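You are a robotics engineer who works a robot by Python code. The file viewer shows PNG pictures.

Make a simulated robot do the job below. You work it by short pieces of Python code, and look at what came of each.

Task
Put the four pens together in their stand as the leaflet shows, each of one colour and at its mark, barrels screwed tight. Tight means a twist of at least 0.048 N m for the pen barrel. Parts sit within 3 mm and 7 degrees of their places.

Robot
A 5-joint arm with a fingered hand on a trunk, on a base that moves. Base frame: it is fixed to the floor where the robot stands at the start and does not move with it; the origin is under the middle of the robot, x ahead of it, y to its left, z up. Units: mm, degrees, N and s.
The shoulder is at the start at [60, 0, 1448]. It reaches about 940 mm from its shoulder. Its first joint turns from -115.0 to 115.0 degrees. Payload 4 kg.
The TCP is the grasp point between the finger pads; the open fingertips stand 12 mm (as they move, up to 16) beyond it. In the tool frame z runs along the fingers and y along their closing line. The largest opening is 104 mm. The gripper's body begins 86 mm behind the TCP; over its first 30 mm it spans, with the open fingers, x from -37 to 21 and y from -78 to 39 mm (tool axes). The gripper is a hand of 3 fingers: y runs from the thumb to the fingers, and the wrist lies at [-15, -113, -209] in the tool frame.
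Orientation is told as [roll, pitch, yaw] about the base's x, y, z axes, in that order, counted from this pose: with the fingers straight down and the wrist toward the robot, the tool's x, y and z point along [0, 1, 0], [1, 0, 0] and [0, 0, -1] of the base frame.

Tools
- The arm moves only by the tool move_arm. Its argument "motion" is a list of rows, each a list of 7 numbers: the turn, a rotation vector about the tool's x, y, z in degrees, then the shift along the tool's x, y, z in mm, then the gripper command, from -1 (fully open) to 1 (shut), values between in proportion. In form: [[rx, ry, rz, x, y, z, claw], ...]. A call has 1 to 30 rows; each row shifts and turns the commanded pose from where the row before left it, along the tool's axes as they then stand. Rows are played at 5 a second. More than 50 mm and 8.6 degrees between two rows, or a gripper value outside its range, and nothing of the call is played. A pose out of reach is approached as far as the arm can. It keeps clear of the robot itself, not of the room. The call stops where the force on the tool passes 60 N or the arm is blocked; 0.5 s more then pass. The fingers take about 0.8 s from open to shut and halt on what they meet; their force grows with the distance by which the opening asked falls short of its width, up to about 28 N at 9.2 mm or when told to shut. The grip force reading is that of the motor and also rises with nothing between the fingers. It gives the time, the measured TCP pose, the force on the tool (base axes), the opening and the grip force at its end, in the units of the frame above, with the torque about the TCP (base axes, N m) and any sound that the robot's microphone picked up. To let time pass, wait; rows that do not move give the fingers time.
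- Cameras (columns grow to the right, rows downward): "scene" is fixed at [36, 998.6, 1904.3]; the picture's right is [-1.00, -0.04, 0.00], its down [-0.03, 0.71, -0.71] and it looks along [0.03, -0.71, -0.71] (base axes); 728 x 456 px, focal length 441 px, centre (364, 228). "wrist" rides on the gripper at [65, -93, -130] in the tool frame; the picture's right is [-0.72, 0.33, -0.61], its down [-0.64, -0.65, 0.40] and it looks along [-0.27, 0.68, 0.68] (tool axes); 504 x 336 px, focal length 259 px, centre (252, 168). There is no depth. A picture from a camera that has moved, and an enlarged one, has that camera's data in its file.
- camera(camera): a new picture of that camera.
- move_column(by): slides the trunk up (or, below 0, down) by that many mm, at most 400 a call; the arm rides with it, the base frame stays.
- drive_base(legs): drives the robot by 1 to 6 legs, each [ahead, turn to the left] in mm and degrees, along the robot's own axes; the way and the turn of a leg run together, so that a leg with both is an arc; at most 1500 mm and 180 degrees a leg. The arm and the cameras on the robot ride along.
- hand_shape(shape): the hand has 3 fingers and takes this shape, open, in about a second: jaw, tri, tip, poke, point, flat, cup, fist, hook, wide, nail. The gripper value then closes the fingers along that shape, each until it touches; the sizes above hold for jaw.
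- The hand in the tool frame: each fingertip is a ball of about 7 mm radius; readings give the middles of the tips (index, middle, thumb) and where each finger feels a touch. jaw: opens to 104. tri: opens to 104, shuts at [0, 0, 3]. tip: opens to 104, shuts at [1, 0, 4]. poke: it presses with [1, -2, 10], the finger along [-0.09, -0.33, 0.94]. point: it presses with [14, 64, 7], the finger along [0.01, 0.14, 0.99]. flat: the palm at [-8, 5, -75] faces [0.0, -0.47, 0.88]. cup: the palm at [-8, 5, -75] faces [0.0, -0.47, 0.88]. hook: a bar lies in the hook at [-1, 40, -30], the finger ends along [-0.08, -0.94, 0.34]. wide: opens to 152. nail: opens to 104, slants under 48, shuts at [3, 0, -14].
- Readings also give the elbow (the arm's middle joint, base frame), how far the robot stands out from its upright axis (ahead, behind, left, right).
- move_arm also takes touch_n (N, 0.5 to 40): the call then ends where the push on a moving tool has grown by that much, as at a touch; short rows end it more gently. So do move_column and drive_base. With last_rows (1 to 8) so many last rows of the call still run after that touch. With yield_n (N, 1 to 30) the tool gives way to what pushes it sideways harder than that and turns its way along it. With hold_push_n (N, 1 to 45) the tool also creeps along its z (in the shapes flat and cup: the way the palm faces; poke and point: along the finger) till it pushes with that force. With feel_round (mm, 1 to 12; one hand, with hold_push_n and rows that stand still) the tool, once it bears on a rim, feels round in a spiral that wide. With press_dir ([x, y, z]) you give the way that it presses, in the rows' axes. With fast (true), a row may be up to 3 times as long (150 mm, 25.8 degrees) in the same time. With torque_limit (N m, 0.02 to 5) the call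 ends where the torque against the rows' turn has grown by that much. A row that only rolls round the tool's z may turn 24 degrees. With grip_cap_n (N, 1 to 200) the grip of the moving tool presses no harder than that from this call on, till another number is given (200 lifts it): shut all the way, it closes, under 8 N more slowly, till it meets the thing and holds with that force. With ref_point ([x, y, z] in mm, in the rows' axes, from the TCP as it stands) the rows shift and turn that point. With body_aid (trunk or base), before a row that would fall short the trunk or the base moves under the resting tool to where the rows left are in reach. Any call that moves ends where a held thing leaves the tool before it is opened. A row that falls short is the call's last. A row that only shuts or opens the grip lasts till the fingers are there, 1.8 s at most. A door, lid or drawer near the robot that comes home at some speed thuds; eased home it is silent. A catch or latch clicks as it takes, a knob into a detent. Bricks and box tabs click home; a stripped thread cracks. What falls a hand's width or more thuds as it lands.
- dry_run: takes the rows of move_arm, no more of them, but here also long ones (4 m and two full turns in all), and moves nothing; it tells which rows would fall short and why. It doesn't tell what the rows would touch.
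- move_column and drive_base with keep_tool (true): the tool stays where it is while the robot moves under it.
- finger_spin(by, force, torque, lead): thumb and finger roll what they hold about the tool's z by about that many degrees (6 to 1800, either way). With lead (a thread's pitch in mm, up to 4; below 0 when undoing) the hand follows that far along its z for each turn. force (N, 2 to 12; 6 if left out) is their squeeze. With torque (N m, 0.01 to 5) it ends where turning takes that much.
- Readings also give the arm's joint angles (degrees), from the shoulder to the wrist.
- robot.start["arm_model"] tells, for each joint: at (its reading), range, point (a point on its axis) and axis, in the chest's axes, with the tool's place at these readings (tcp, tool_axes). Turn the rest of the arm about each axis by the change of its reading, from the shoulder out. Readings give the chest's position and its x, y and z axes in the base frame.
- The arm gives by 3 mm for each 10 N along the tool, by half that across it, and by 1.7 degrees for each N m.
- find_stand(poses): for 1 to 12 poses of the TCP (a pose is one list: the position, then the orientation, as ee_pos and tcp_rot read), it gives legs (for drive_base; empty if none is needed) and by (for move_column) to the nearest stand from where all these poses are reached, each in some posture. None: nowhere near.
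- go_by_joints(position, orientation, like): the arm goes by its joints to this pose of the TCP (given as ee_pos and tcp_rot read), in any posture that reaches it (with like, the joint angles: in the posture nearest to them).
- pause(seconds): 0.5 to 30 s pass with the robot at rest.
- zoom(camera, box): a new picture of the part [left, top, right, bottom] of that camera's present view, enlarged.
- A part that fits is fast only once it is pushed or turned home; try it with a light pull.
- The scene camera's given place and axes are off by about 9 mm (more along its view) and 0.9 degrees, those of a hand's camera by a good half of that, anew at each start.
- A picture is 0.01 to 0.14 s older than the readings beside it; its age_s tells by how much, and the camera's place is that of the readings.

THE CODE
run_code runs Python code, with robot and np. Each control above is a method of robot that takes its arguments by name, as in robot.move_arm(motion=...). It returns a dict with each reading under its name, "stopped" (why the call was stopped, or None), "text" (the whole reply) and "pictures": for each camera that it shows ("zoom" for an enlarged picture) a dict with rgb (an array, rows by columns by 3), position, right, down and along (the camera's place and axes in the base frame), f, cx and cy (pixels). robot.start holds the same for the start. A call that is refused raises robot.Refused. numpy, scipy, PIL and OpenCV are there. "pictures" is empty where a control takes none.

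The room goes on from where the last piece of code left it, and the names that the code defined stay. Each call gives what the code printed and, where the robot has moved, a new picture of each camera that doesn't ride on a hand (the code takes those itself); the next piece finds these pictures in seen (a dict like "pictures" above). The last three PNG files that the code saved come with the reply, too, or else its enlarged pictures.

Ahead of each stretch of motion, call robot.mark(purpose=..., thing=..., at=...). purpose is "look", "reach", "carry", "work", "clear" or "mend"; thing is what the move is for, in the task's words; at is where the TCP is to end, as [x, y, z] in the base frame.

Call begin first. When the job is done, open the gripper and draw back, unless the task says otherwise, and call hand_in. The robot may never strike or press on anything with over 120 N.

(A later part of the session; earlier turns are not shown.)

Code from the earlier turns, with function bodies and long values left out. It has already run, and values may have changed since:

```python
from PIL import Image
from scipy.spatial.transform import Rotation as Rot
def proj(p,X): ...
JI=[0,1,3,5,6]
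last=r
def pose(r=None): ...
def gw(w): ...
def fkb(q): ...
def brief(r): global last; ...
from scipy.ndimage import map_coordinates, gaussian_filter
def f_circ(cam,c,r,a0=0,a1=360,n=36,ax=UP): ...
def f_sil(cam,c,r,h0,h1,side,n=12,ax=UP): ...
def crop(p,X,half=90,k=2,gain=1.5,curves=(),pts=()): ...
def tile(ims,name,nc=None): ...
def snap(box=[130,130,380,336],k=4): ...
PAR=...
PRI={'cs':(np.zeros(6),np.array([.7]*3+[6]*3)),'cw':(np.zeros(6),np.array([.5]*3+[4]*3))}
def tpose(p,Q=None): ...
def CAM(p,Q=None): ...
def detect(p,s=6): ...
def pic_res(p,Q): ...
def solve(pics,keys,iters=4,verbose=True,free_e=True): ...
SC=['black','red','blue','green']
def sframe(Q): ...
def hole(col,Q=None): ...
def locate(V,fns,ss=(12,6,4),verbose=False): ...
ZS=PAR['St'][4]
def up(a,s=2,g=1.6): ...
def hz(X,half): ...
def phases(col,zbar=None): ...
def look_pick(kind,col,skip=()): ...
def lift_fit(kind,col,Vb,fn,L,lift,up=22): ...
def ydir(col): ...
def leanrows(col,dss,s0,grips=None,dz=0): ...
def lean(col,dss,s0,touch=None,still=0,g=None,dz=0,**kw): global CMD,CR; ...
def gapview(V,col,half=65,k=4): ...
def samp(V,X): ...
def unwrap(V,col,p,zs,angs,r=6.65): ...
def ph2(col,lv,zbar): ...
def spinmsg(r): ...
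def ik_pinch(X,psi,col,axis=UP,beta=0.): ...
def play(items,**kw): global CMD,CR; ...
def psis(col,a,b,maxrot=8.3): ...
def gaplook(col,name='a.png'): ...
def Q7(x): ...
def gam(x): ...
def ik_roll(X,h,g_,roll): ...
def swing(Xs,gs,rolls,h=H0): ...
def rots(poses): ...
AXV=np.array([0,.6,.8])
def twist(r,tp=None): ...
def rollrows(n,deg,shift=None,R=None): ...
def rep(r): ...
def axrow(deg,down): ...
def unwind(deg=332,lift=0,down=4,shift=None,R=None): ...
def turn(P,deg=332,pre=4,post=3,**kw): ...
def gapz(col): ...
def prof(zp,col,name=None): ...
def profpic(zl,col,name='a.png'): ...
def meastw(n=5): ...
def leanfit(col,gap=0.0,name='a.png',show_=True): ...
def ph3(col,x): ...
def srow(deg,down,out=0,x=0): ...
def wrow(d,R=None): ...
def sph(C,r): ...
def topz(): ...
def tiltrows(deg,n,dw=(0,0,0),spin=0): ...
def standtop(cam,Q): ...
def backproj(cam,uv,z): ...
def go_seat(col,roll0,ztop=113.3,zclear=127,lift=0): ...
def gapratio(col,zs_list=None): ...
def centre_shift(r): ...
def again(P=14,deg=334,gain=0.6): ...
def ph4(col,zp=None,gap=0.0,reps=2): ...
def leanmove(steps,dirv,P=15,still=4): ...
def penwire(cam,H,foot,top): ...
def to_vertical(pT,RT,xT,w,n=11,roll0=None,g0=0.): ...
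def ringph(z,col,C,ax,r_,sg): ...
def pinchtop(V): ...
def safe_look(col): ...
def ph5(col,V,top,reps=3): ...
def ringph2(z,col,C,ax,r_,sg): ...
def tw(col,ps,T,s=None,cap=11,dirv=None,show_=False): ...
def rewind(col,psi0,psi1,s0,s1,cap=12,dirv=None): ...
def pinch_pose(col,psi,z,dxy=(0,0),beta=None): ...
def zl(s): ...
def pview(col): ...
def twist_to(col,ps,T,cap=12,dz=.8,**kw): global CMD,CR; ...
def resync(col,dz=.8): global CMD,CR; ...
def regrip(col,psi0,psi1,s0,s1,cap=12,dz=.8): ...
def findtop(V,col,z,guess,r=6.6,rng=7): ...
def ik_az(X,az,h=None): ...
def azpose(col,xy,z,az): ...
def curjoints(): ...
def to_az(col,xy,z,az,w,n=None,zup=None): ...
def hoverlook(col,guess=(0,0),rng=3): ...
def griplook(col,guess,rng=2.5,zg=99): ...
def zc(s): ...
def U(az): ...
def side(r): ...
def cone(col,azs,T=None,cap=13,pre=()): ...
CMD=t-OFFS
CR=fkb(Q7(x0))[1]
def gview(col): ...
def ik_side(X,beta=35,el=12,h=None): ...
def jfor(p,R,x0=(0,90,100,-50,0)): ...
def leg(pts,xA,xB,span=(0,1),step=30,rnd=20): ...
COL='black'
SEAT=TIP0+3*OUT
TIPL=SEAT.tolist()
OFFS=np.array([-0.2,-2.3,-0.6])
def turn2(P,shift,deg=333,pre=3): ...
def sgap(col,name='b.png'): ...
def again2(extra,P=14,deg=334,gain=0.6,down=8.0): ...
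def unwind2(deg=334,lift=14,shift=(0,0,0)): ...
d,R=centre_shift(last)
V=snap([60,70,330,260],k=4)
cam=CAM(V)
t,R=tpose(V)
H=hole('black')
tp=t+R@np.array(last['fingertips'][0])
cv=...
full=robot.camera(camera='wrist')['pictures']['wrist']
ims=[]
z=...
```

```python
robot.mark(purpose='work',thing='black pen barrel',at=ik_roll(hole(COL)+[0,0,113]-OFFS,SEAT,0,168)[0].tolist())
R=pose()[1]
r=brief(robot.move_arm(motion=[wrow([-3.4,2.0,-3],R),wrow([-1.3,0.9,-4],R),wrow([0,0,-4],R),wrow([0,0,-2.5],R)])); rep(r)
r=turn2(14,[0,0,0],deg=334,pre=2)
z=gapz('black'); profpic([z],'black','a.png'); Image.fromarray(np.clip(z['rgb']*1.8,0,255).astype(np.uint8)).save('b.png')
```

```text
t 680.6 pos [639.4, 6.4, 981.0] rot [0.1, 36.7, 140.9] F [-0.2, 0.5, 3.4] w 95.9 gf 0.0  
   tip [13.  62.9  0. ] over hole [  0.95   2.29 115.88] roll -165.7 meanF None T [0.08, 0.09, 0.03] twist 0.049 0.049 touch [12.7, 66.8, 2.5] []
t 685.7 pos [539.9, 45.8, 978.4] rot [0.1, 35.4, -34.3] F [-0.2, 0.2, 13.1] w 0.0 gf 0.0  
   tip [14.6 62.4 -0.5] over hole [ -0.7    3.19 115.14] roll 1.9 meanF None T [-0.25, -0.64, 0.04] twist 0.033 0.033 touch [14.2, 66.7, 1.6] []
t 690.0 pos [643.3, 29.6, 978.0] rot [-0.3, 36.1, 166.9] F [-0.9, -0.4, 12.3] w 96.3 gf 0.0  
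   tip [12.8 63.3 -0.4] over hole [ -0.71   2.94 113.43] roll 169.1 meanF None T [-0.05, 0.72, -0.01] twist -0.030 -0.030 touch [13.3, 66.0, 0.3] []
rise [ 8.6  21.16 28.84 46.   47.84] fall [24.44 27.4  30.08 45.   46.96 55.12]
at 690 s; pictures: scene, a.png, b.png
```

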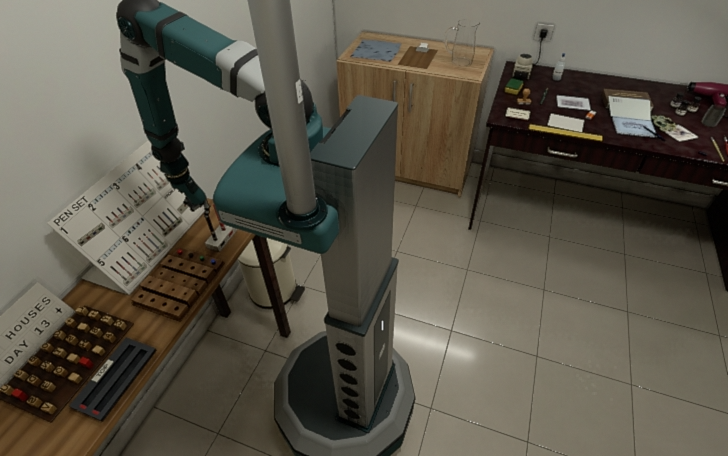

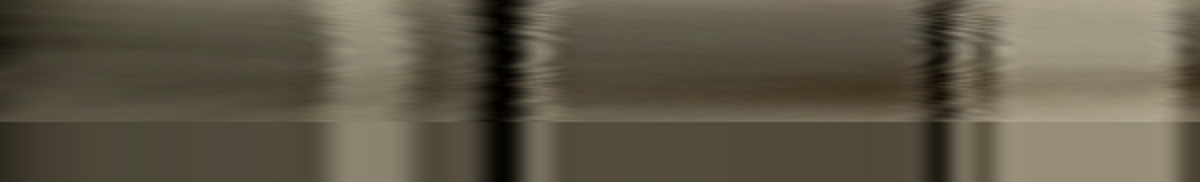

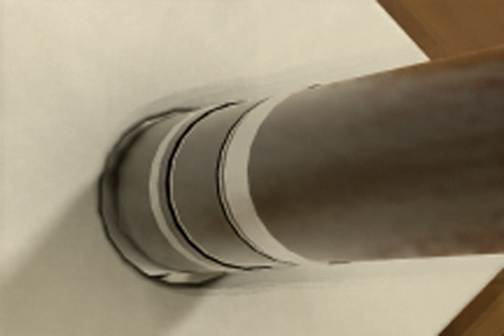

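```python
def resync():
    global CMD,CR
    p,R=pose(); CMD,CR=p,R; x=jfor(p,R,np.array(last['joint angles'])[JI]); CMD,CR=fkb(Q7(x)); return x
def tipoff(col,ztop):
    V=snap([60,70,330,260],k=4); locate(V,[standtop],ss=(14,7,4)); cam=CAM(V); t,R=tpose(V); H=hole(col)
    tp=t+R@np.array(last['fingertips'][0]); print('tip seen over hole',tp-H)
    cv=[proj(cam,F[0]) for _,F in standtop(cam,PAR)]+[proj(cam,f_circ(cam,H+[0,0,z],6.6)[0]) for z in(0,ztop)]+[proj(cam,f_circ(cam,tp,7.3)[0])]
    tile([crop(V,proj(cam,H+[0,-8,80]),220,2.2,1.5,curves=cv)],'c.png'); return tp-H
def hover_seat(col,roll0,zh,lift=15):
    # relative rows from the present (commanded) pose
    x=resync(); X0=CMD+CR@SEAT; X1=hole(col)+[0.3,2.6,zh]; n=14; u=np.arange(1,n+1)/n; s=u*u*(3-2*u)
    poses=[ik_roll(X0+[0,0,lift*k],SEAT,0,x[4])[:2] for k in(.6,1)]; X0=X0+[0,0,lift]
    poses+=[ik_roll(np.r_[X0[:2]+(X1-X0)[:2]*a,X0[2]+(X1-X0)[2]*min(1,b*4)],SEAT,0,x[4]+(-165-x[4])*b)[:2] for a,b in zip(s,u)]; print(rots(poses)[0].max())
    r=play([(p,-1) for p in poses],fast=True); rep(r); return r
COL='red'; robot.mark(purpose='reach',thing='red pen barrel',at=ik_roll(hole(COL)+[0,0,117]-OFFS,SEAT,0,-165)[0].tolist())
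r=hover_seat('red',169,133); e=tipoff('red',113.3)
```

```text
25.5
t 693.8 pos [623.2, -47.1, 995.0] rot [-0.3, 37.9, 132.8] F [0.3, 0.7, 0.1] w 0.0 gf 0.0  
   tips [12.8, 63.3, -0.4] [17.4, 30.7, -26.6] touch None T [-0.01, 0.0, -0.02] []
   tip [12.8 63.3 -0.4] over hole [  4.13   2.71 128.84] roll -164.7 meanF None T [-0.01, 0.0, -0.02] twist 0.019 0.019 touch None []
seen [622.5  -50.03 994.26] seen-cmd [ 0.31 -1.54 -2.89] seen-read [-0.7  -2.93 -0.74] n 37 rms 0.05
tip seen over hole [  3.44  -0.12 128.14]
at 694 s; pictures: scene, c.png
```

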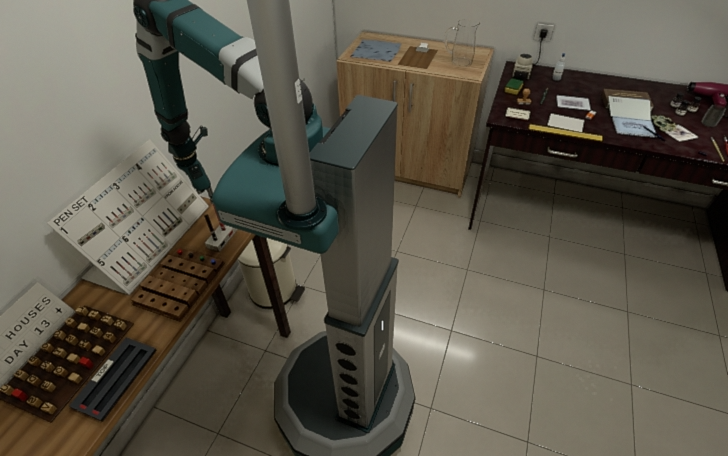

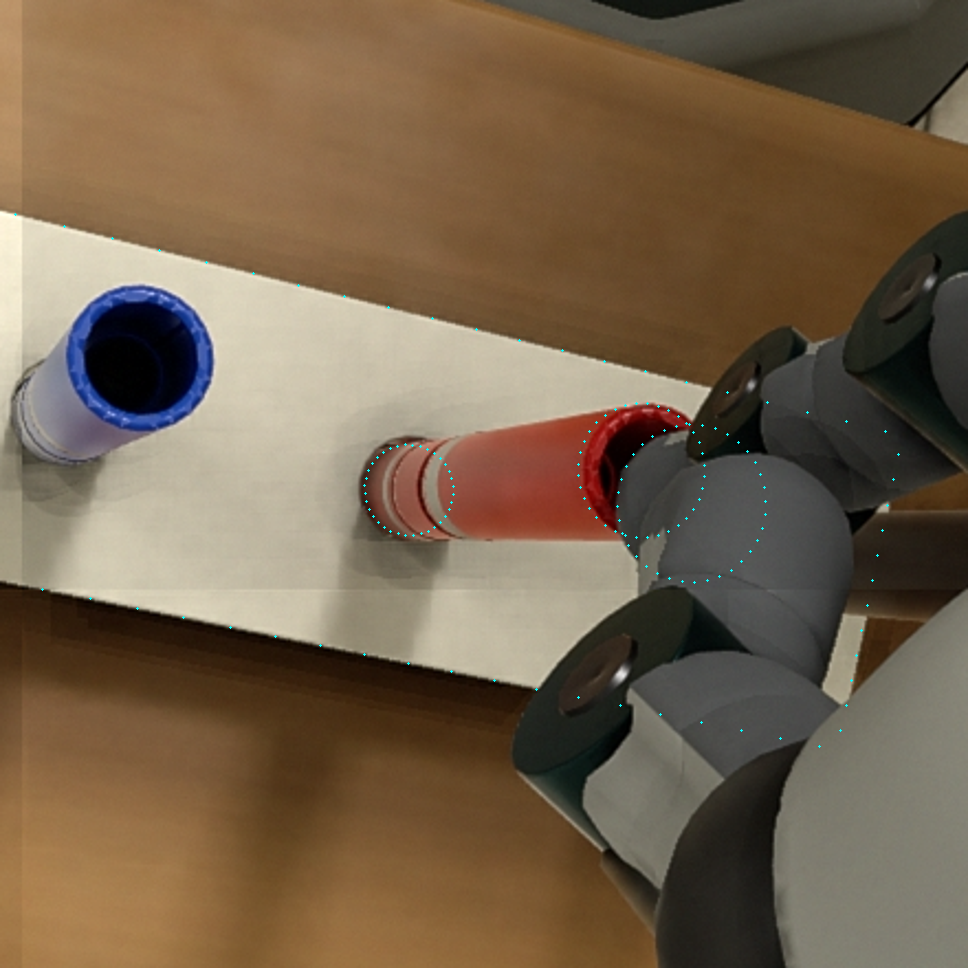

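```python
def land(e,zt,target=(0,0.3)):
    x=resync(); tp=np.array(last['fingertips'][0]); X0=CMD+CR@tp; d=np.r_[target[0]-e[0],target[1]-e[1],zt-e[2]]
    poses=[ik_roll(X0+d*[a,a,b],tp,gam(x)*(1-a),x[4]+(-165.5-x[4])*a)[:2] for a,b in((.7,.22),(1,.52),(1,.82),(1,1))]
    r=play([(p,-1) for p in poses]); rep(r); return r
robot.mark(purpose='work',thing='red pen barrel',at=ik_roll(hole(COL)+[0,0,113]-OFFS,SEAT,0,168)[0].tolist())
r=land(e,116.8)
if last['contact_force'][2]<8: 
    r=turn2(14,[0,0,0],deg=334,pre=2)
    z=gapz('red'); profpic([z],'red','a.png')
```

```text
t 695.1 pos [618.2, -46.9, 983.0] rot [0.1, 36.8, 133.4] F [-0.1, -0.3, 3.4] w 95.8 gf 0.1  
   tips [12.6, 62.3, 1.3] [17.4, 30.7, -26.6] touch [[12.8, 64.5, 2.9], None, None] T [0.06, 0.14, 0.01] []
   tip [12.6 62.3  1.3] over hole [ -0.31   1.84 117.11] roll -165.4 meanF None T [0.06, 0.14, 0.01] twist -0.006 -0.006 touch [12.8, 64.5, 2.9] []
t 700.3 pos [524.9, 5.0, 979.5] rot [0.1, 35.5, -41.9] F [-0.8, 1.0, 12.6] w 95.8 gf 0.0  
   tip [13.5 62.3  0.1] over hole [ -3.97   2.92 115.72] roll 2.7 meanF None T [-0.33, -0.63, -0.01] twist -0.038 -0.038 touch [13.1, 64.6, 1.8] []
t 704.7 pos [626.0, -23.2, 980.4] rot [-0.2, 36.3, 159.3] F [0.9, 0.7, 12.7] w 0.0 gf 0.0  
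   tip [14.5 62.7  0.2] over hole [ -1.86   2.76 115.54] roll 169.5 meanF None T [0.06, 0.62, 0.01] twist 0.050 0.050 touch [14.5, 64.8, 2.0] []
rise [11.76 24.68 32.44 51.56 53.52] fall [27.88 31.08 33.72 49.12 52.64]
at 705 s; pictures: scene, a.png
```

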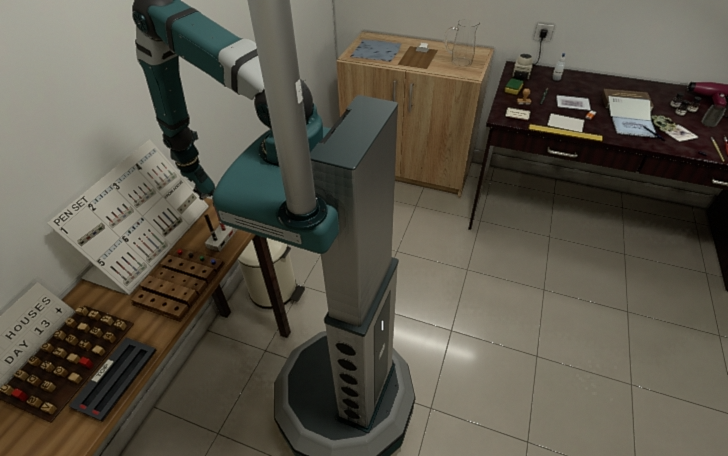

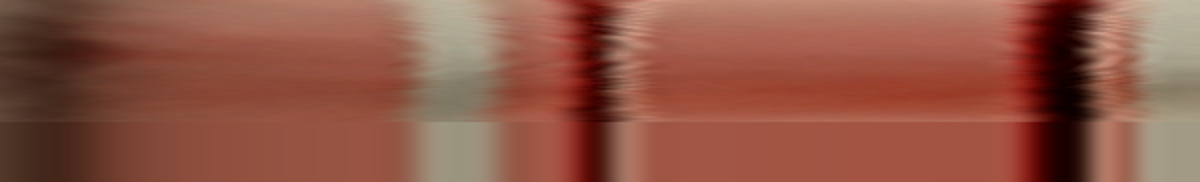

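```python
def stroke(ztop):
    r=unwind2(334,13,(0,0,0)); e=tipoff(COL,ztop)
    if np.linalg.norm(e[:2])>7 or not 121<e[2]<131: print('look first'); return
    r=land(e,ztop+3.8)
    if last['contact_force'][2]<8: 
        r=turn2(14,[0,0,0],deg=334,pre=2); z=gapz(COL); profpic([z],COL,'a.png')
stroke(112.2)
```

```text
t 708.4 pos [620.6, -46.3, 989.4] rot [0.0, 36.9, 133.7] F [0.6, 0.5, 0.2] w 0.0 gf 0.2  
   tip [14.4 61.8 -0.3] over hole [  0.32   1.32 124.99] roll -165.8 meanF None T [-0.03, 0.03, 0.01] twist 0.048 0.048 touch None []
seen [619.6  -48.36 989.4 ] seen-cmd [-0.99 -1.83  6.59] seen-read [-1.   -2.06  0.  ] n 37 rms 0.05
tip seen over hole [ -0.74  -0.77 125.03]
t 709.6 pos [621.2, -47.6, 982.1] rot [0.1, 36.6, 133.6] F [-0.1, 0.6, 2.9] w 95.9 gf 0.0  
   tips [12.8, 60.7, -0.1] [17.4, 30.7, -26.6] touch [[12.7, 64.9, 2.0], None, None] T [0.11, 0.18, 0.02] []
   tip [12.8 60.7 -0.1] over hole [  2.67   0.63 118.46] roll -165.4 meanF None T [0.11, 0.18, 0.02] twist 0.043 0.043 touch [12.7, 64.9, 2.0] []
t 714.6 pos [528.7, 5.2, 980.2] rot [0.1, 35.6, -41.6] F [0.1, -0.1, 12.9] w 95.9 gf 0.0  
   tip [14.4 63.3  0.6] over hole [  0.9    3.73 115.34] roll 2.8 meanF None T [-0.31, -0.64, 0.0] twist 0.002 0.002 touch [14.1, 66.3, 0.2] []
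t 718.9 pos [627.2, -20.6, 979.6] rot [-0.1, 36.3, 159.6] F [0.1, 0.6, 13.8] w 95.9 gf 0.1  
   tip [14.4 63.3  0.6] over hole [ -0.89   5.27 114.08] roll 169.5 meanF None T [0.09, 0.7, -0.03] twist 0.002 0.002 touch [12.8, 64.0, 1.4] []
rise [13.64 27.08 35.   53.68 55.56] fall [30.4  33.68 36.28 52.12 54.76]
at 719 s; pictures: scene, c.png, a.png
```

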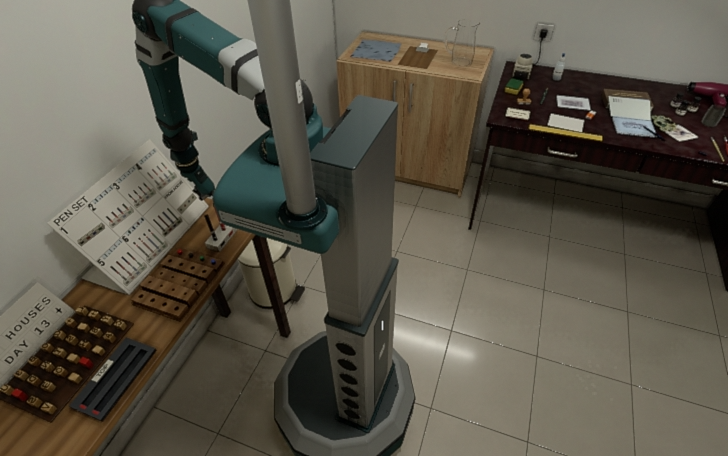

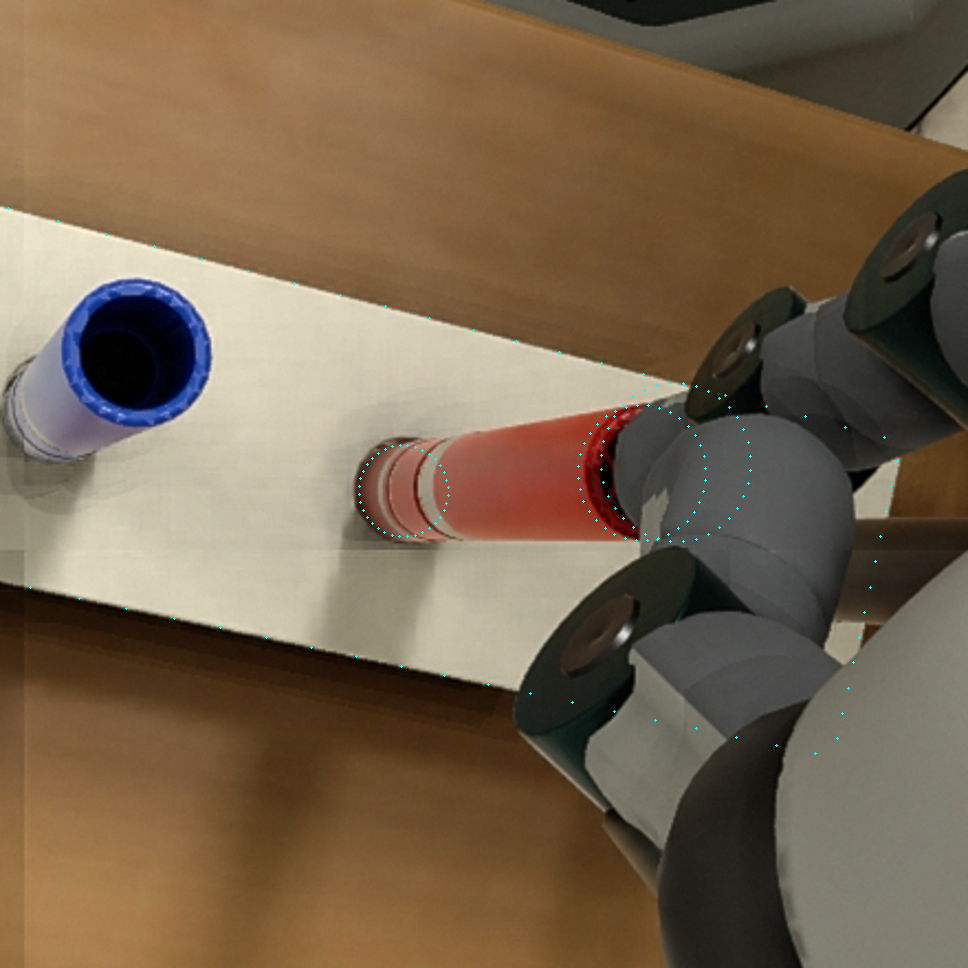

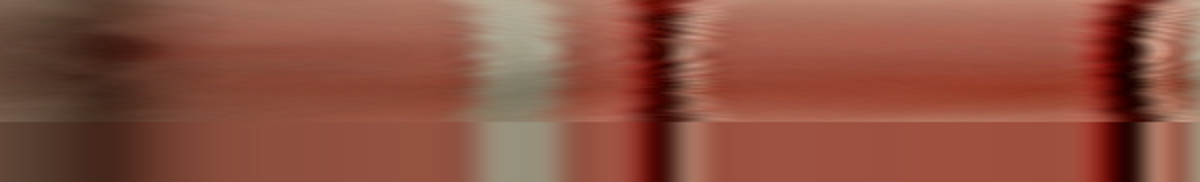

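```python
r=unwind2(334,13,(0,-1.5,0)); e=tipoff(COL,111.3)
r=land(e,115.2,target=(0,0.5))
if last['contact_force'][2]<8: 
    r=turn2(14,[0,0,0],deg=334,pre=2); z=gapz(COL); profpic([z],COL,'a.png'); Image.fromarray(np.clip(z['rgb']*1.8,0,255).astype(np.uint8)).save('b.png')
```

```text
t 722.6 pos [620.9, -47.1, 988.8] rot [0.0, 37.0, 133.6] F [-0.9, -0.5, -0.1] w 0.0 gf 0.1  
   tip [14.4 63.3  0.6] over hole [  0.25   1.03 122.68] roll -165.6 meanF None T [-0.02, -0.01, 0.0] twist -0.046 -0.046 touch None []
seen [619.57 -49.01 988.61] seen-cmd [-1.75 -3.88  8.16] seen-read [-1.33 -1.91 -0.19] n 36 rms 0.07
tip seen over hole [ -1.07  -0.84 122.52]
t 723.9 pos [622.9, -46.8, 982.2] rot [0.1, 36.8, 133.5] F [0.2, -0.7, 2.7] w 0.0 gf 0.1  
   tips [13.7, 62.2, 0.0] [17.4, 30.7, -26.6] touch [[12.8, 64.4, 3.0], None, None] T [0.04, 0.1, 0.0] []
   tip [13.7 62.2  0. ] over hole [  3.06   1.62 117.42] roll -165.3 meanF None T [0.04, 0.1, 0.0] twist -0.026 -0.026 touch [12.8, 64.4, 3.0] []
t 729.0 pos [528.0, 5.6, 978.3] rot [0.1, 35.1, -41.5] F [-0.6, -0.3, 12.9] w 96.0 gf 0.1  
   tip [14.3 63.4  0.3] over hole [  0.6    3.76 114.08] roll 2.5 meanF None T [-0.31, -0.55, 0.01] twist 0.039 0.039 touch [14.4, 66.5, 1.2] []
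t 733.3 pos [629.8, -24.0, 979.3] rot [-0.1, 36.4, 159.5] F [-0.6, 0.1, 12.0] w 96.0 gf 0.1  
   tip [14.7 62.6 -0.8] over hole [  1.42   1.75 115.23] roll 169.6 meanF None T [0.07, 0.61, -0.03] twist -0.027 -0.027 touch [14.1, 66.0, 0.9] []
rise [20.2  28.04 45.56 47.36] fall [23.44 26.64 29.32 44.44 46.48 54.72]
at 733 s; pictures: scene, c.png, a.png, b.png
```

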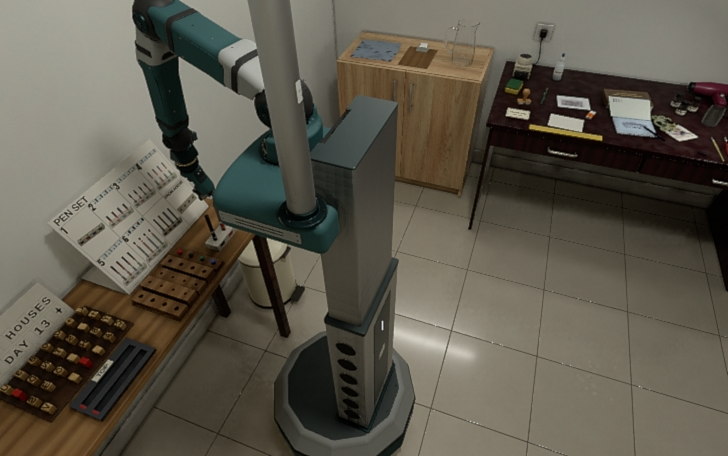

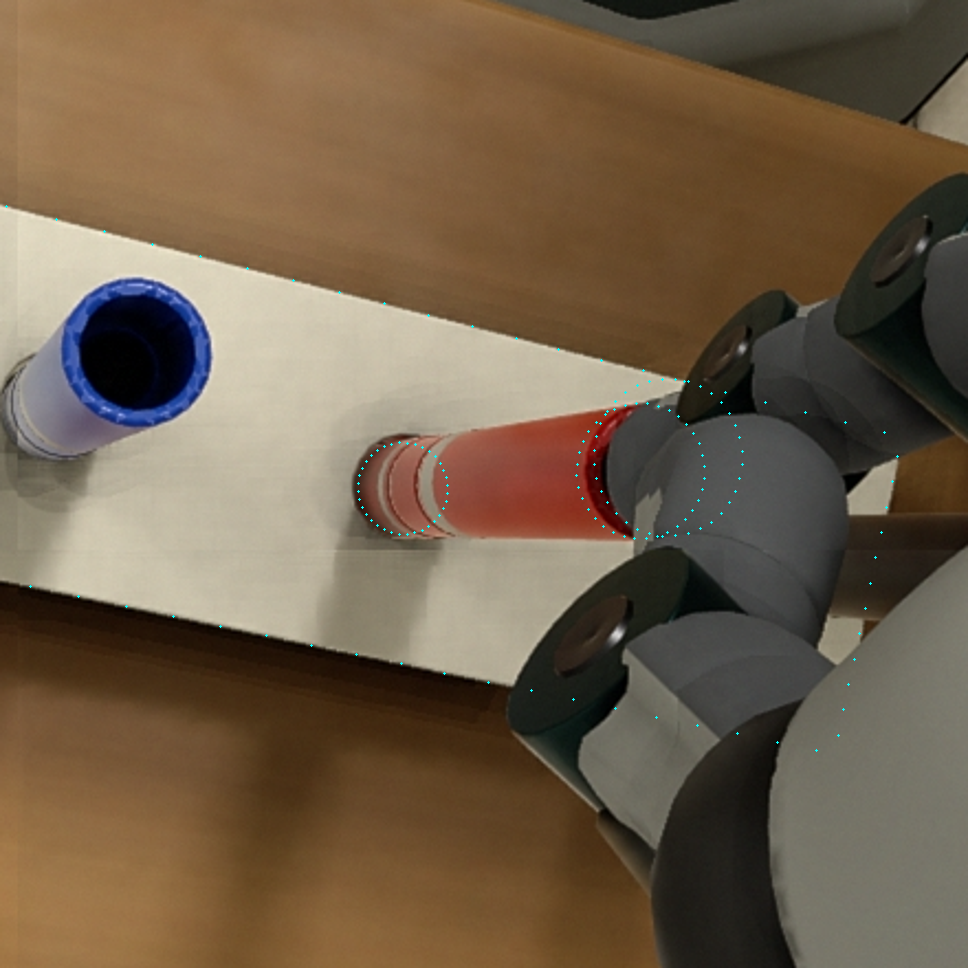

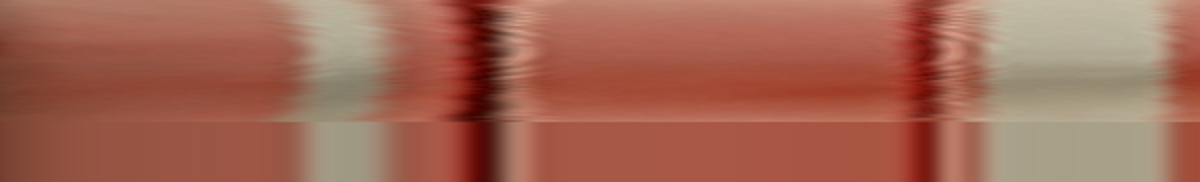

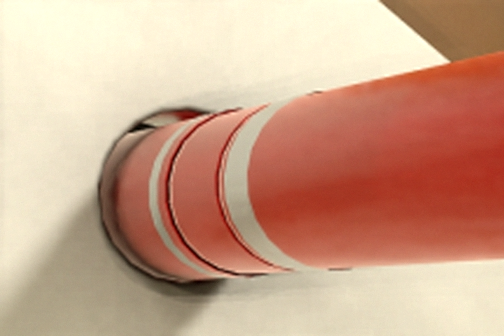

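```python
ZJ=36.0
def handpts(w):
    P=[([3,w/2+7,4],7),([0,-w/2-7,3],7),([8,w/2+20,-18],9),([0,-w/2-20,-18],10),([10,w/2*.5+36,-45],10),([0,-w/2*.5-36,-50],16),([-11,42,-48],10),([-11,20,-38],9),([-9,-3,-55],8),([65,-93,-130],22),([-15,-113,-209],45)]
    P+=[([x,y,z],2) for x in(-37,21) for y in(-78,39) for z in(-86,-116)]; return P
def clearance(p,R,w,skip=None):
    out=[]
    for q,rr in handpts(w):
        X=p+R@np.array(q,float); d=[]
        for c in SC:
            if c==skip: continue
            H=hole(c); zz=np.clip(X[2],ZS,ZS+113); d.append(np.linalg.norm(X-np.r_[H[:2],zz])-rr-7)
        o,n,t=sframe(PAR); a=(X-o)@n; b=(X-o)@t
        ds=np.linalg.norm([max(abs(a)-26,0),max(-30-b,b-180,0),max(X[2]-ZS,0)])-rr
        out.append((min(d),ds,X[2]-rr-802.5))
    return np.round(np.min(out,0))
pS,RS,xS=ik_side(hole('green')+[0,0,ZJ]); print(pS,xS,gam(xS),RS)
fwd=RS[:,2].copy(); fwd[2]=0; fwd/=np.linalg.norm(fwd)
pP,RP,xP=ik_side(hole('green')+[0,0,ZJ+6]-fwd*32); print(pP,xP,gam(xP))
xc=jfor(*pose(),np.array(last['joint angles'])[JI]); print(xc,gam(xc))
CMD0,CR0=CMD,CR
p1=pose()[0]+[0,0,26]; CMD,CR=ik_roll(p1,np.zeros(3),0,xc[4])[:2]; x1=jfor(CMD,CR,xc)
poses,s=leg([np.r_[pP[:2]-fwd[:2]*38+[10,30],1000],np.r_[pP[:2]-fwd[:2]*30,pP[2]+25],pP],x1,xP,span=(0,.8),step=22,rnd=45)
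print(len(poses),rots(poses))
for (p,R),k in zip(poses,s): w=104+(34-104)*min(1,k*2.5); print(np.round(p),clearance(p,R,w),np.round(jfor(p,R,x1)))
CMD,CR=CMD0,CR0
for c in SC:
    p,R,x=ik_side(hole(c)+[0,0,ZJ]); print(c,x,clearance(p,R,34,c))
```

```text
[ 543.   -116.65  863.27] [ 31.13 107.58  90.29 -77.14 112.79] 59.257183074306226 [[-0.   -0.35  0.94]
 [-0.61 -0.74 -0.28]
 [ 0.79 -0.57 -0.21]]
[ 512.32 -107.51  869.27] [ 33.55 107.71  94.6  -81.58 112.79] 59.25716429823876
[ 10.88  65.1  103.79  11.7  169.65] -0.6034326619922337
18 (array([2.2, 3. , 3.7, 4.3, 4.9, 5.4, 5.8, 6.1, 6.4, 6.7, 6.9, 6.8, 6.4, 1.8, 0.3, 0.7, 0.6, 0.5]), array([ 7.6, 10.1, 12.5, 14.8, 16.8, 18.4, 19.7, 20.5, 20.8, 20.7, 20.5, 19.7, 18.4, 16.7, 14.7, 12.5, 10.1,  7.6]))
[ 623.  -26. 1005.] [ 13. 132. 157.] [ 12.  60. 109.   8. 168.]
[ 613.  -29. 1005.] [ 12. 132. 157.] [ 13.  60. 113.   3. 165.]
[ 601.  -33. 1004.] [ 14. 132. 157.] [ 14.  60. 116.  -4. 162.]
[ 587.  -37. 1004.] [ 21. 133. 158.] [ 16.  61. 120. -12. 158.]
[ 571.  -42. 1003.] [ 27. 135. 160.] [ 18.  62. 123. -21. 154.]
[ 553.  -47. 1002.] [ 31. 139. 164.] [ 21.  64. 127. -31. 150.]
[ 534.  -52. 1002.] [ 40. 143. 167.] [ 24.  66. 129. -42. 145.]
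[515. -59. 999.] [ 53. 147. 168.] [ 27.  70. 131. -53. 139.]
[498. -66. 990.] [ 61. 141. 157.] [ 30.  76. 130. -63. 134.]
[488. -74. 974.] [ 59. 128. 139.] [ 32.  83. 126. -71. 129.]
[485. -81. 955.] [ 55. 112. 118.] [ 34.  89. 121. -78. 124.]
[484. -86. 936.] [50. 95. 99.] [ 35.  95. 115. -83. 119.]
[484. -92. 918.] [49. 80. 80.] [ 35. 101. 109. -87. 114.]
[485. -97. 902.] [45. 65. 64.] [ 36. 104. 104. -87. 113.]
[ 491. -101.  889.] [38. 51. 51.] [ 35. 105. 101. -86. 113.]
[ 499. -104.  881.] [30. 39. 42.] [ 35. 106.  98. -84. 113.]
[ 507. -106.  874.] [24. 30. 36.] [ 34. 107.  96. -83. 113.]
[ 512. -108.  869.] [19. 23. 31.] [ 34. 108.  95. -82. 113.]
black [ 12.78 109.99  95.61 -84.87 112.79] [-3. 11. 25.]
red [ 19.43 109.33  94.49 -83.09 112.79] [ 1. 15. 25.]
blue [ 25.57 108.48  92.74 -80.49 112.79] [ 6. 16. 25.]
green [ 31.13 107.58  90.29 -77.14 112.79] [ 9. 16. 25.]
at 733 s; pictures: none, as the robot has not moved
```

```python
robot.mark(purpose='clear',thing='red pen barrel',at=(pose()[0]+[0,0,26]).tolist())
r=brief(robot.move_arm(motion=[axrow(0,-9),axrow(0,-12),axrow(0,-9)]))
robot.mark(purpose='reach',thing='green pen barrel',at=pS.tolist())
r=brief(robot.hand_shape(shape='tip')); GRIP=-1
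x1=resync(); OFFS=np.array([-0.6,-2.3,-0.3])
pP,RP,xP=ik_side(hole('green')+[0,0,ZJ+3]-fwd*26-OFFS)
poses,s=leg([np.r_[pP[:2]-fwd[:2]*34+[10,30],1000],np.r_[pP[:2]-fwd[:2]*30,pP[2]+22],pP],x1,xP,span=(0,.82),step=22,rnd=45)
ws=104+(28-104)*np.minimum(1,s*2.2); print(rots(poses)[0].max(),np.min([clearance(p,R,w) for (p,R),w in zip(poses,ws)],0))
r=play([(p,gw(w)) for p,w in zip(poses,ws)])
V=snap([100,100,400,336],k=4); Image.fromarray(np.clip(V['rgb']*1.4,0,255).astype(np.uint8)).save('a.png')
full=robot.camera(camera='wrist')['pictures']['wrist']; Image.fromarray(np.clip(full['rgb']*1.4,0,255).astype(np.uint8)).resize((1008,672)).save('b.png')
```

```text
t 734.2 pos [630.7, -24.2, 1007.2] rot [0.0, 37.1, 159.5] F [-0.1, -0.4, -0.3] w 0.0 gf 0.0  
t 735.1 pos [630.7, -24.2, 1007.0] rot [0.0, 37.1, 159.5] F [0.2, 0.0, 0.6] w 98.7 gf 0.1  
6.8 [13. 22. 28.]
t 739.4 pos [519.2, -107.4, 864.6] rot [75.4, 34.8, -116.6] F [0.4, -1.0, -0.4] w 24.3 gf 0.3  
   tips [0.9, 21.2, 5.8] [0.5, -22.1, 3.5] touch None T [-0.02, 0.01, 0.0] []
at 739 s; pictures: scene, a.png, b.png
```

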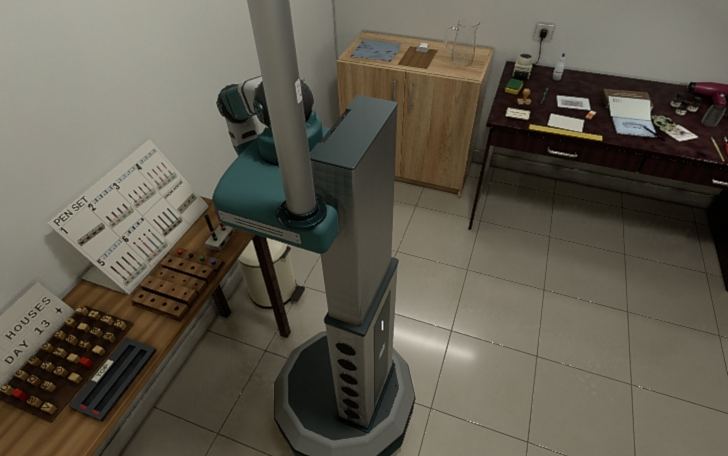

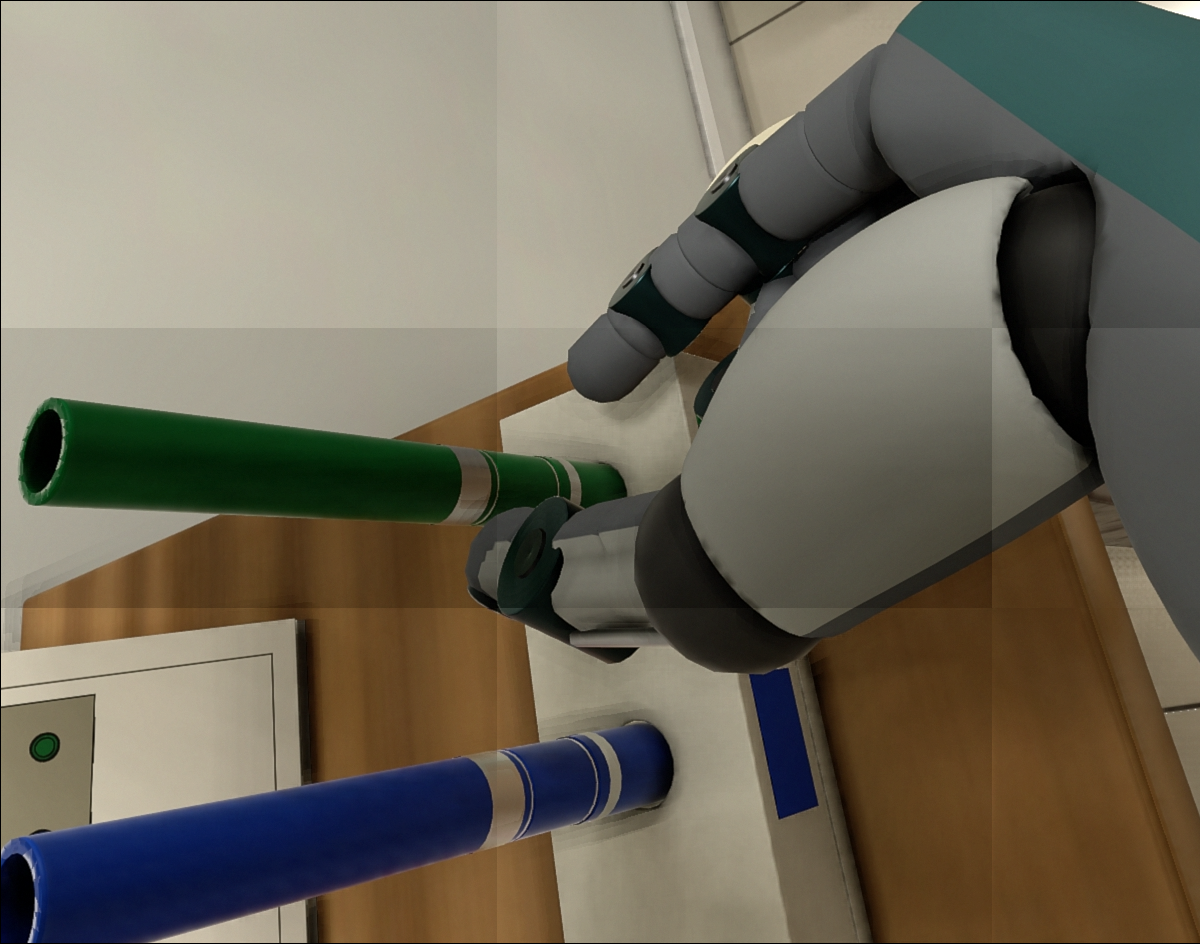

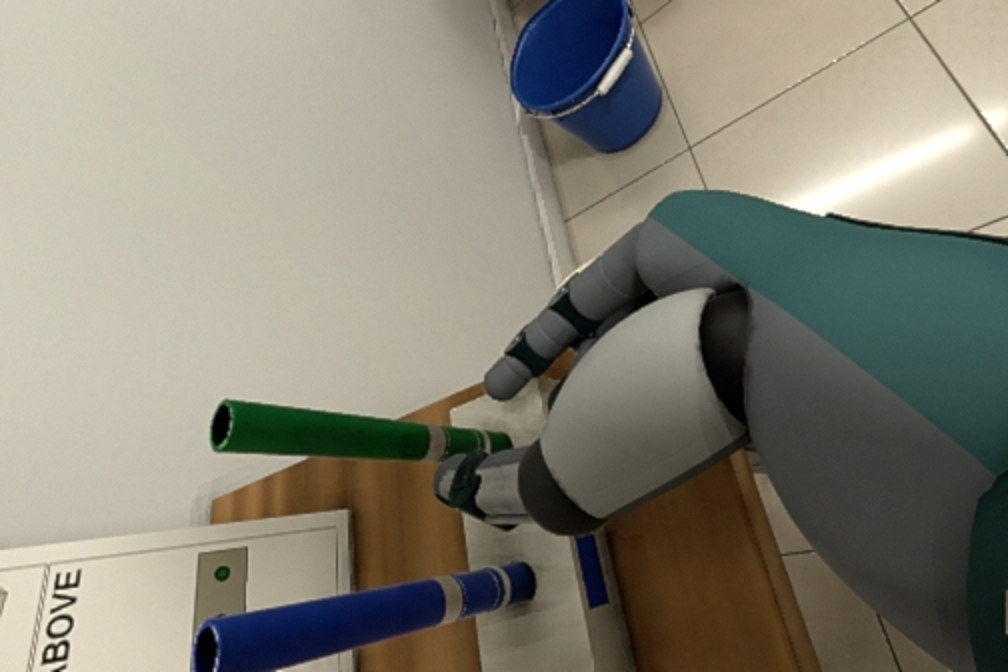

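```python
def penax(col,Q=None):
    Q=Q or PAR; q=Q['pn']; ax=np.array([np.radians(q[3]),np.radians(q[4]),1]); ax/=np.linalg.norm(ax); return hole(col)+[q[0],q[1],ZJ+q[2]],ax
HB=[45.4-ZJ,110.7-ZJ]
def pnfn(col):
    def fn(cam,Q):
        c,ax=penax(col,Q)
        return [(col,f_sil(cam,c,6.6,13,70,-1,22,ax)),(col,f_sil(cam,c,6.6,22,70,1,18,ax)),(col,f_circ(cam,c+ax*HB[0],6.6,-20,70,10,ax)),(col,f_circ(cam,c+ax*HB[1],6.6,110,250,12,ax))]
    return fn
def otherfn(c):
    return lambda cam,Q:[(c,f_sil(cam,hole(c),6.6,24,33,-1,4)),(c,f_sil(cam,hole(c),6.6,24,33,1,4)),(c,f_sil(cam,hole(c),6.9,2,11,-1,4)),(c,f_sil(cam,hole(c),6.9,2,11,1,4))]
def sidefit(V,col,starts=((0,0,0,0,0),),show='a.png'):
    PRI['pn']=(np.zeros(5),np.array([3,3,1.0,8,8.])); best=None; keep=(V.get('fns'),V.get('obs')); V['fns']=[pnfn(col)]; V['pts']=[]
    for s0 in starts:
        PAR['pn']=np.array(s0,float)
        for s_ in(22,12,6,4): detect(V,s_); solve([V],['pn'],3,False,free_e=False)
        r=pic_res(V,PAR); sc=np.exp(-r**2/2).sum()
        if best is None or sc>best[0]: best=(sc,PAR['pn'].copy(),len(r))
    PAR['pn']=best[1]; c,ax=penax(col); t,R=tpose(V); print('pen',best[1],'score %.0f/%d'%(best[0],best[2]),'joint in tool',(c-t)@R,'axis in tool',ax@R)
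    if show:
        cam=CAM(V); cv=[proj(cam,F[0]) for _,F in pnfn(col)(cam,PAR)]+[proj(cam,F[0]) for _,F in standtop(cam,PAR)]+[proj(cam,f_circ(cam,c+ax*(h-ZJ),rr,-80,80,14,ax)[0]) for h,rr in((36,6.6),(20,6.6),(13.3,6.9))]+[proj(cam,f_circ(cam,hole(k),7.5)[0]) for k in SC]
        tile([crop(V,proj(cam,c+ax*18)+[0,60],400,1.2,1.4,curves=cv)],show)
    return c,ax
locate(V,[standtop,otherfn('blue')],ss=(20,10,5)); c,ax=sidefit(V,'green')
```

```text
seen [ 518.87 -107.77  864.5 ] seen-cmd [ 0.19 -0.84 -2.08] seen-read [-0.33 -0.37 -0.1 ] n 5 rms 0.11
pen [-1.02  1.28  0.69  0.31 -0.03] score 44/54 joint in tool [ 3.92 -3.28 25.41] axis in tool [ 0.79 -0.57 -0.2 ]
at 739 s; pictures: a.png
```

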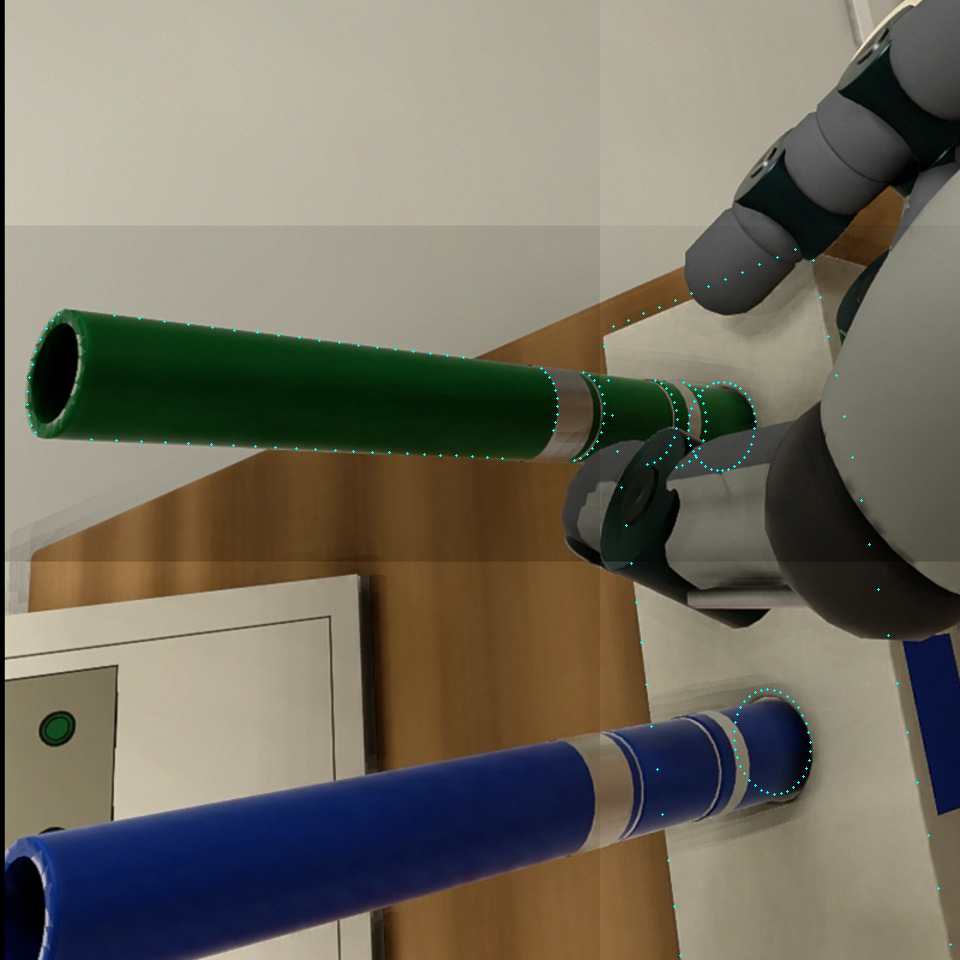

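```python
def unroll(z,c,ax,a,hs,r=6.6):
    e1=np.array([1.,0,0]); e1-=ax*(e1@ax); e1/=np.linalg.norm(e1); e2=np.cross(ax,e1); d=z['position']-c; b=np.arctan2(d@e2,d@e1); A_=np.radians(a)+b
    X=c+r*(np.cos(A_)[:,None,None]*e1+np.sin(A_)[:,None,None]*e2)+hs[None,:,None]*ax; uv=proj(z,X.reshape(-1,3))
    return np.stack([map_coordinates(z['rgb'][...,k].astype(float),[uv[:,1]-.5,uv[:,0]-.5],order=1) for k in range(3)],-1).reshape(len(a),len(hs),3),np.degrees(A_)
def hzavg(X,half,n=3):
    z=hz(X,half); z['rgb']=np.mean([z['rgb'].astype(float)]+[hz(X,half)['rgb'].astype(float) for _ in range(n-1)],0); return z
z=hzavg(c-ax*5,19); zt=hzavg(c+ax*HB[1],18)
a=np.arange(-75,75,.5); hs=np.arange(-26,13,.04); A_,ang=unroll(z,c,ax,a,hs)
Image.fromarray(np.clip(A_*1.8,0,255).astype(np.uint8)).save('a.png'); tile([up(z['rgb'].astype(np.uint8),1.3,1.8),up(zt['rgb'].astype(np.uint8),1.3,1.8)],'b.png')
```

```text
at 739 s; pictures: a.png, b.png
```

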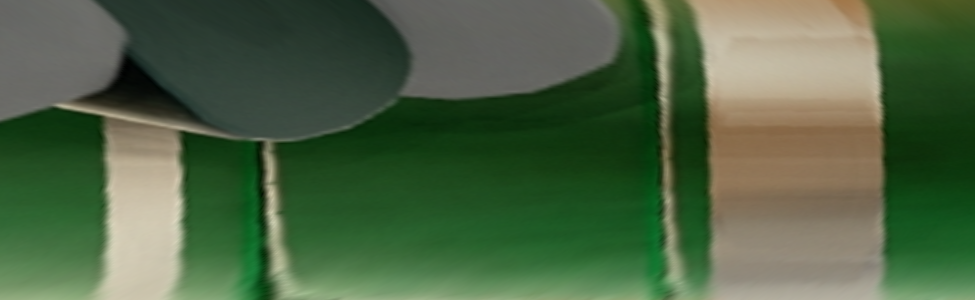

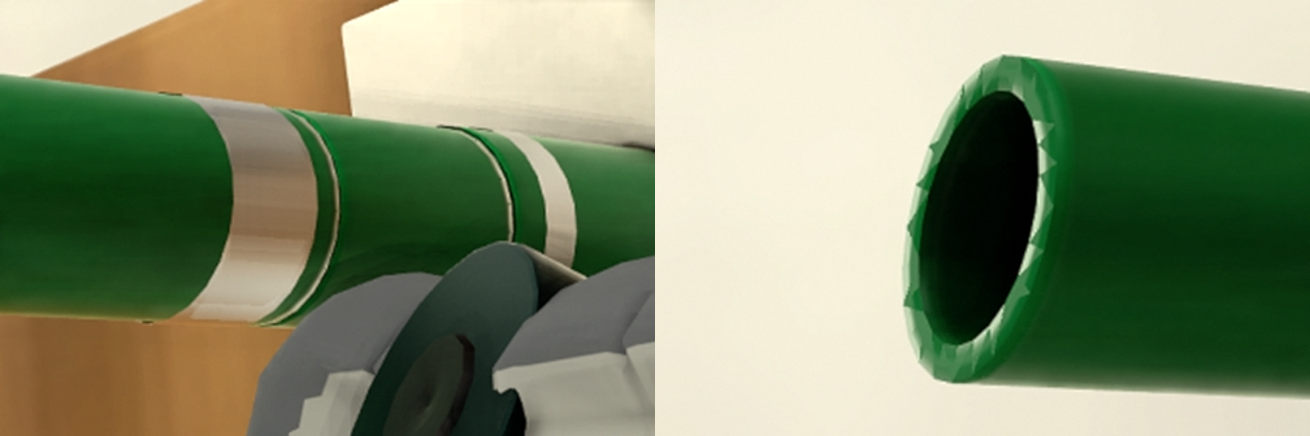

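```python
def trace(G,hs,h0,rng,a,ang,valid,deg=3):
    """follow a ridge of G (angles x heights) near h0; returns smooth height, ripple phasor"""
    m=np.abs(hs-h0)<rng; best=None; an=np.radians(a)
    idx=np.arange(len(a))[valid]
    for s1 in np.arange(-1.2,1.21,.1):
        for s2 in np.arange(-.6,.61,.3):
            sh=(s1*np.sin(an[idx])+s2*(1-np.cos(an[idx])))/.04; J=np.where(m)[0][None,:]+np.round(sh).astype(int)[:,None]
            pr=G[idx[:,None],np.clip(J,0,len(hs)-1)].mean(0)
            if best is None or pr.max()>best[0]: best=(pr.max(),hs[m][pr.argmax()]+sh*.04)
    g=G[idx]*np.exp(-((hs[None,:]-best[1][:,None])/.6)**2); j=np.clip(g.argmax(1),1,len(hs)-2); k=np.arange(len(idx)); y0,y1,y2=G[idx,j-1],G[idx,j],G[idx,j+1]
    e=hs[j]+.04*np.clip(.5*(y0-y2)/(y0-2*y1+y2-1e-9),-1,1); M=np.stack([an[idx]**n for n in range(deg+1)]+[np.cos(24*np.radians(ang[idx])),np.sin(24*np.radians(ang[idx]))],1); w=np.ones(len(idx))
    for _ in range(6): co=np.linalg.lstsq(M*w[:,None],e*w,rcond=None)[0]; res=e-M@co; w=1/np.sqrt(1+(res/.06)**2)
    return M[:,:deg+1]@co[:deg+1],co[-2]-1j*co[-1]
def phs(f): return (-np.angle(-f)/24*57.296)%15
def jm(col,c,ax,lo=(-5,-25),hi=58,name=None,rings=('cap1','cap2','sec','bar','band1','band2')):
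    z=hzavg(c-ax*5,17); a=np.arange(-75,75,.5); hs=np.arange(-27,13,.04); A_,ang=unroll(z,c,ax,a,hs); ch=A_[...,1 if col=='red' else 0] if col!='black' else A_.mean(2)
    G1=gaussian_filter(ch,(1,3),order=(0,1)); G2=-gaussian_filter(ch,(1,5),order=(0,2)); out={}; H_={}
    spec=dict(band2=(-G1,9.3,2.2,1),band1=(G1,-6.9,.8,1),bar=(G2,-8.7,.7,1),sec=(G2,-24.5,1.2,0),cap2=(-G1,-28.0,1.3,0),cap1=(G1,-31.1,1.3,0)); ref=0
    for k in('band2','band1','bar','sec','cap2','cap1'):
        if k not in rings: continue
        G,h0,rng,top=spec[k]; valid=(a>=lo[top])&(a<=hi); e,f=trace(G,hs,h0+ref,rng,a,ang,valid); common=a[valid]>=max(lo); H_[k]=e[common].mean(); out[k]=f
        if k=='band2': ref=H_[k]
    print('  ',' | '.join('%s h%.3f a%.3f ph%.1f'%(k,H_[k],abs(out[k]),phs(out[k])) for k in out))
    if 'sec' in H_: print('   bar-sec %.3f  band1-sec %.3f  band2-sec %.3f  band width %.3f'%(H_['bar']-H_['sec'],H_['band1']-H_['sec'],H_['band2']-H_['sec'],H_['band2']-H_['band1']))
    if name: Image.fromarray(np.clip(A_*1.8,0,255).astype(np.uint8)).save(name)
    return H_,out,z
for _ in range(2): Hg,Fg,_z=jm('green',c,ax,lo=(0,-25))
cg,axg=c,ax
cb,axb=sidefit(V,'blue',show=None)
for _ in range(2): Hb,Fb,_z=jm('blue',cb,axb,lo=(-58,-58),name='a.png')
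Hb2,_,_z=jm('blue',cb,axb,lo=(0,-25))
```

```text
band2 h9.339 a0.020 ph14.1 | band1 h2.393 a0.026 ph13.8 | bar h0.752 a0.024 ph13.0 | sec h-15.105 a0.033 ph10.0 | cap2 h-18.748 a0.033 ph14.3 | cap1 h-21.753 a0.033 ph14.8
   bar-sec 15.858  band1-sec 17.498  band2-sec 24.444  band width 6.946
   band2 h9.339 a0.020 ph14.0 | band1 h2.393 a0.025 ph13.8 | bar h0.752 a0.024 ph13.0 | sec h-15.105 a0.033 ph10.0 | cap2 h-18.748 a0.033 ph14.4 | cap1 h-21.754 a0.033 ph14.8
   bar-sec 15.858  band1-sec 17.498  band2-sec 24.444  band width 6.946
pen [ 0.69  0.78  0.21 -0.95  0.45] score 21/22 joint in tool [-25.41 -43.85  27.09] axis in tool [ 0.79 -0.57 -0.22]
   band2 h9.260 a0.023 ph5.4 | band1 h2.096 a0.024 ph5.2 | bar h0.388 a0.027 ph4.9 | sec h-16.054 a0.029 ph2.2 | cap2 h-19.849 a0.018 ph3.5 | cap1 h-22.986 a0.009 ph3.1
   bar-sec 16.442  band1-sec 18.150  band2-sec 25.314  band width 7.164
   band2 h9.260 a0.023 ph5.5 | band1 h2.096 a0.024 ph5.2 | bar h0.388 a0.028 ph4.9 | sec h-16.054 a0.029 ph2.2 | cap2 h-19.850 a0.018 ph3.5 | cap1 h-22.986 a0.009 ph3.2
   bar-sec 16.443  band1-sec 18.150  band2-sec 25.314  band width 7.164
   band2 h9.336 a0.025 ph6.2 | band1 h2.188 a0.027 ph6.0 | bar h0.494 a0.028 ph5.5 | sec h-15.909 a0.032 ph2.9 | cap2 h-19.713 a0.033 ph5.1 | cap1 h-22.839 a0.029 ph5.4
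   bar-sec 16.403  band1-sec 18.097  band2-sec 25.245  band width 7.148
at 739 s; pictures: a.png
```

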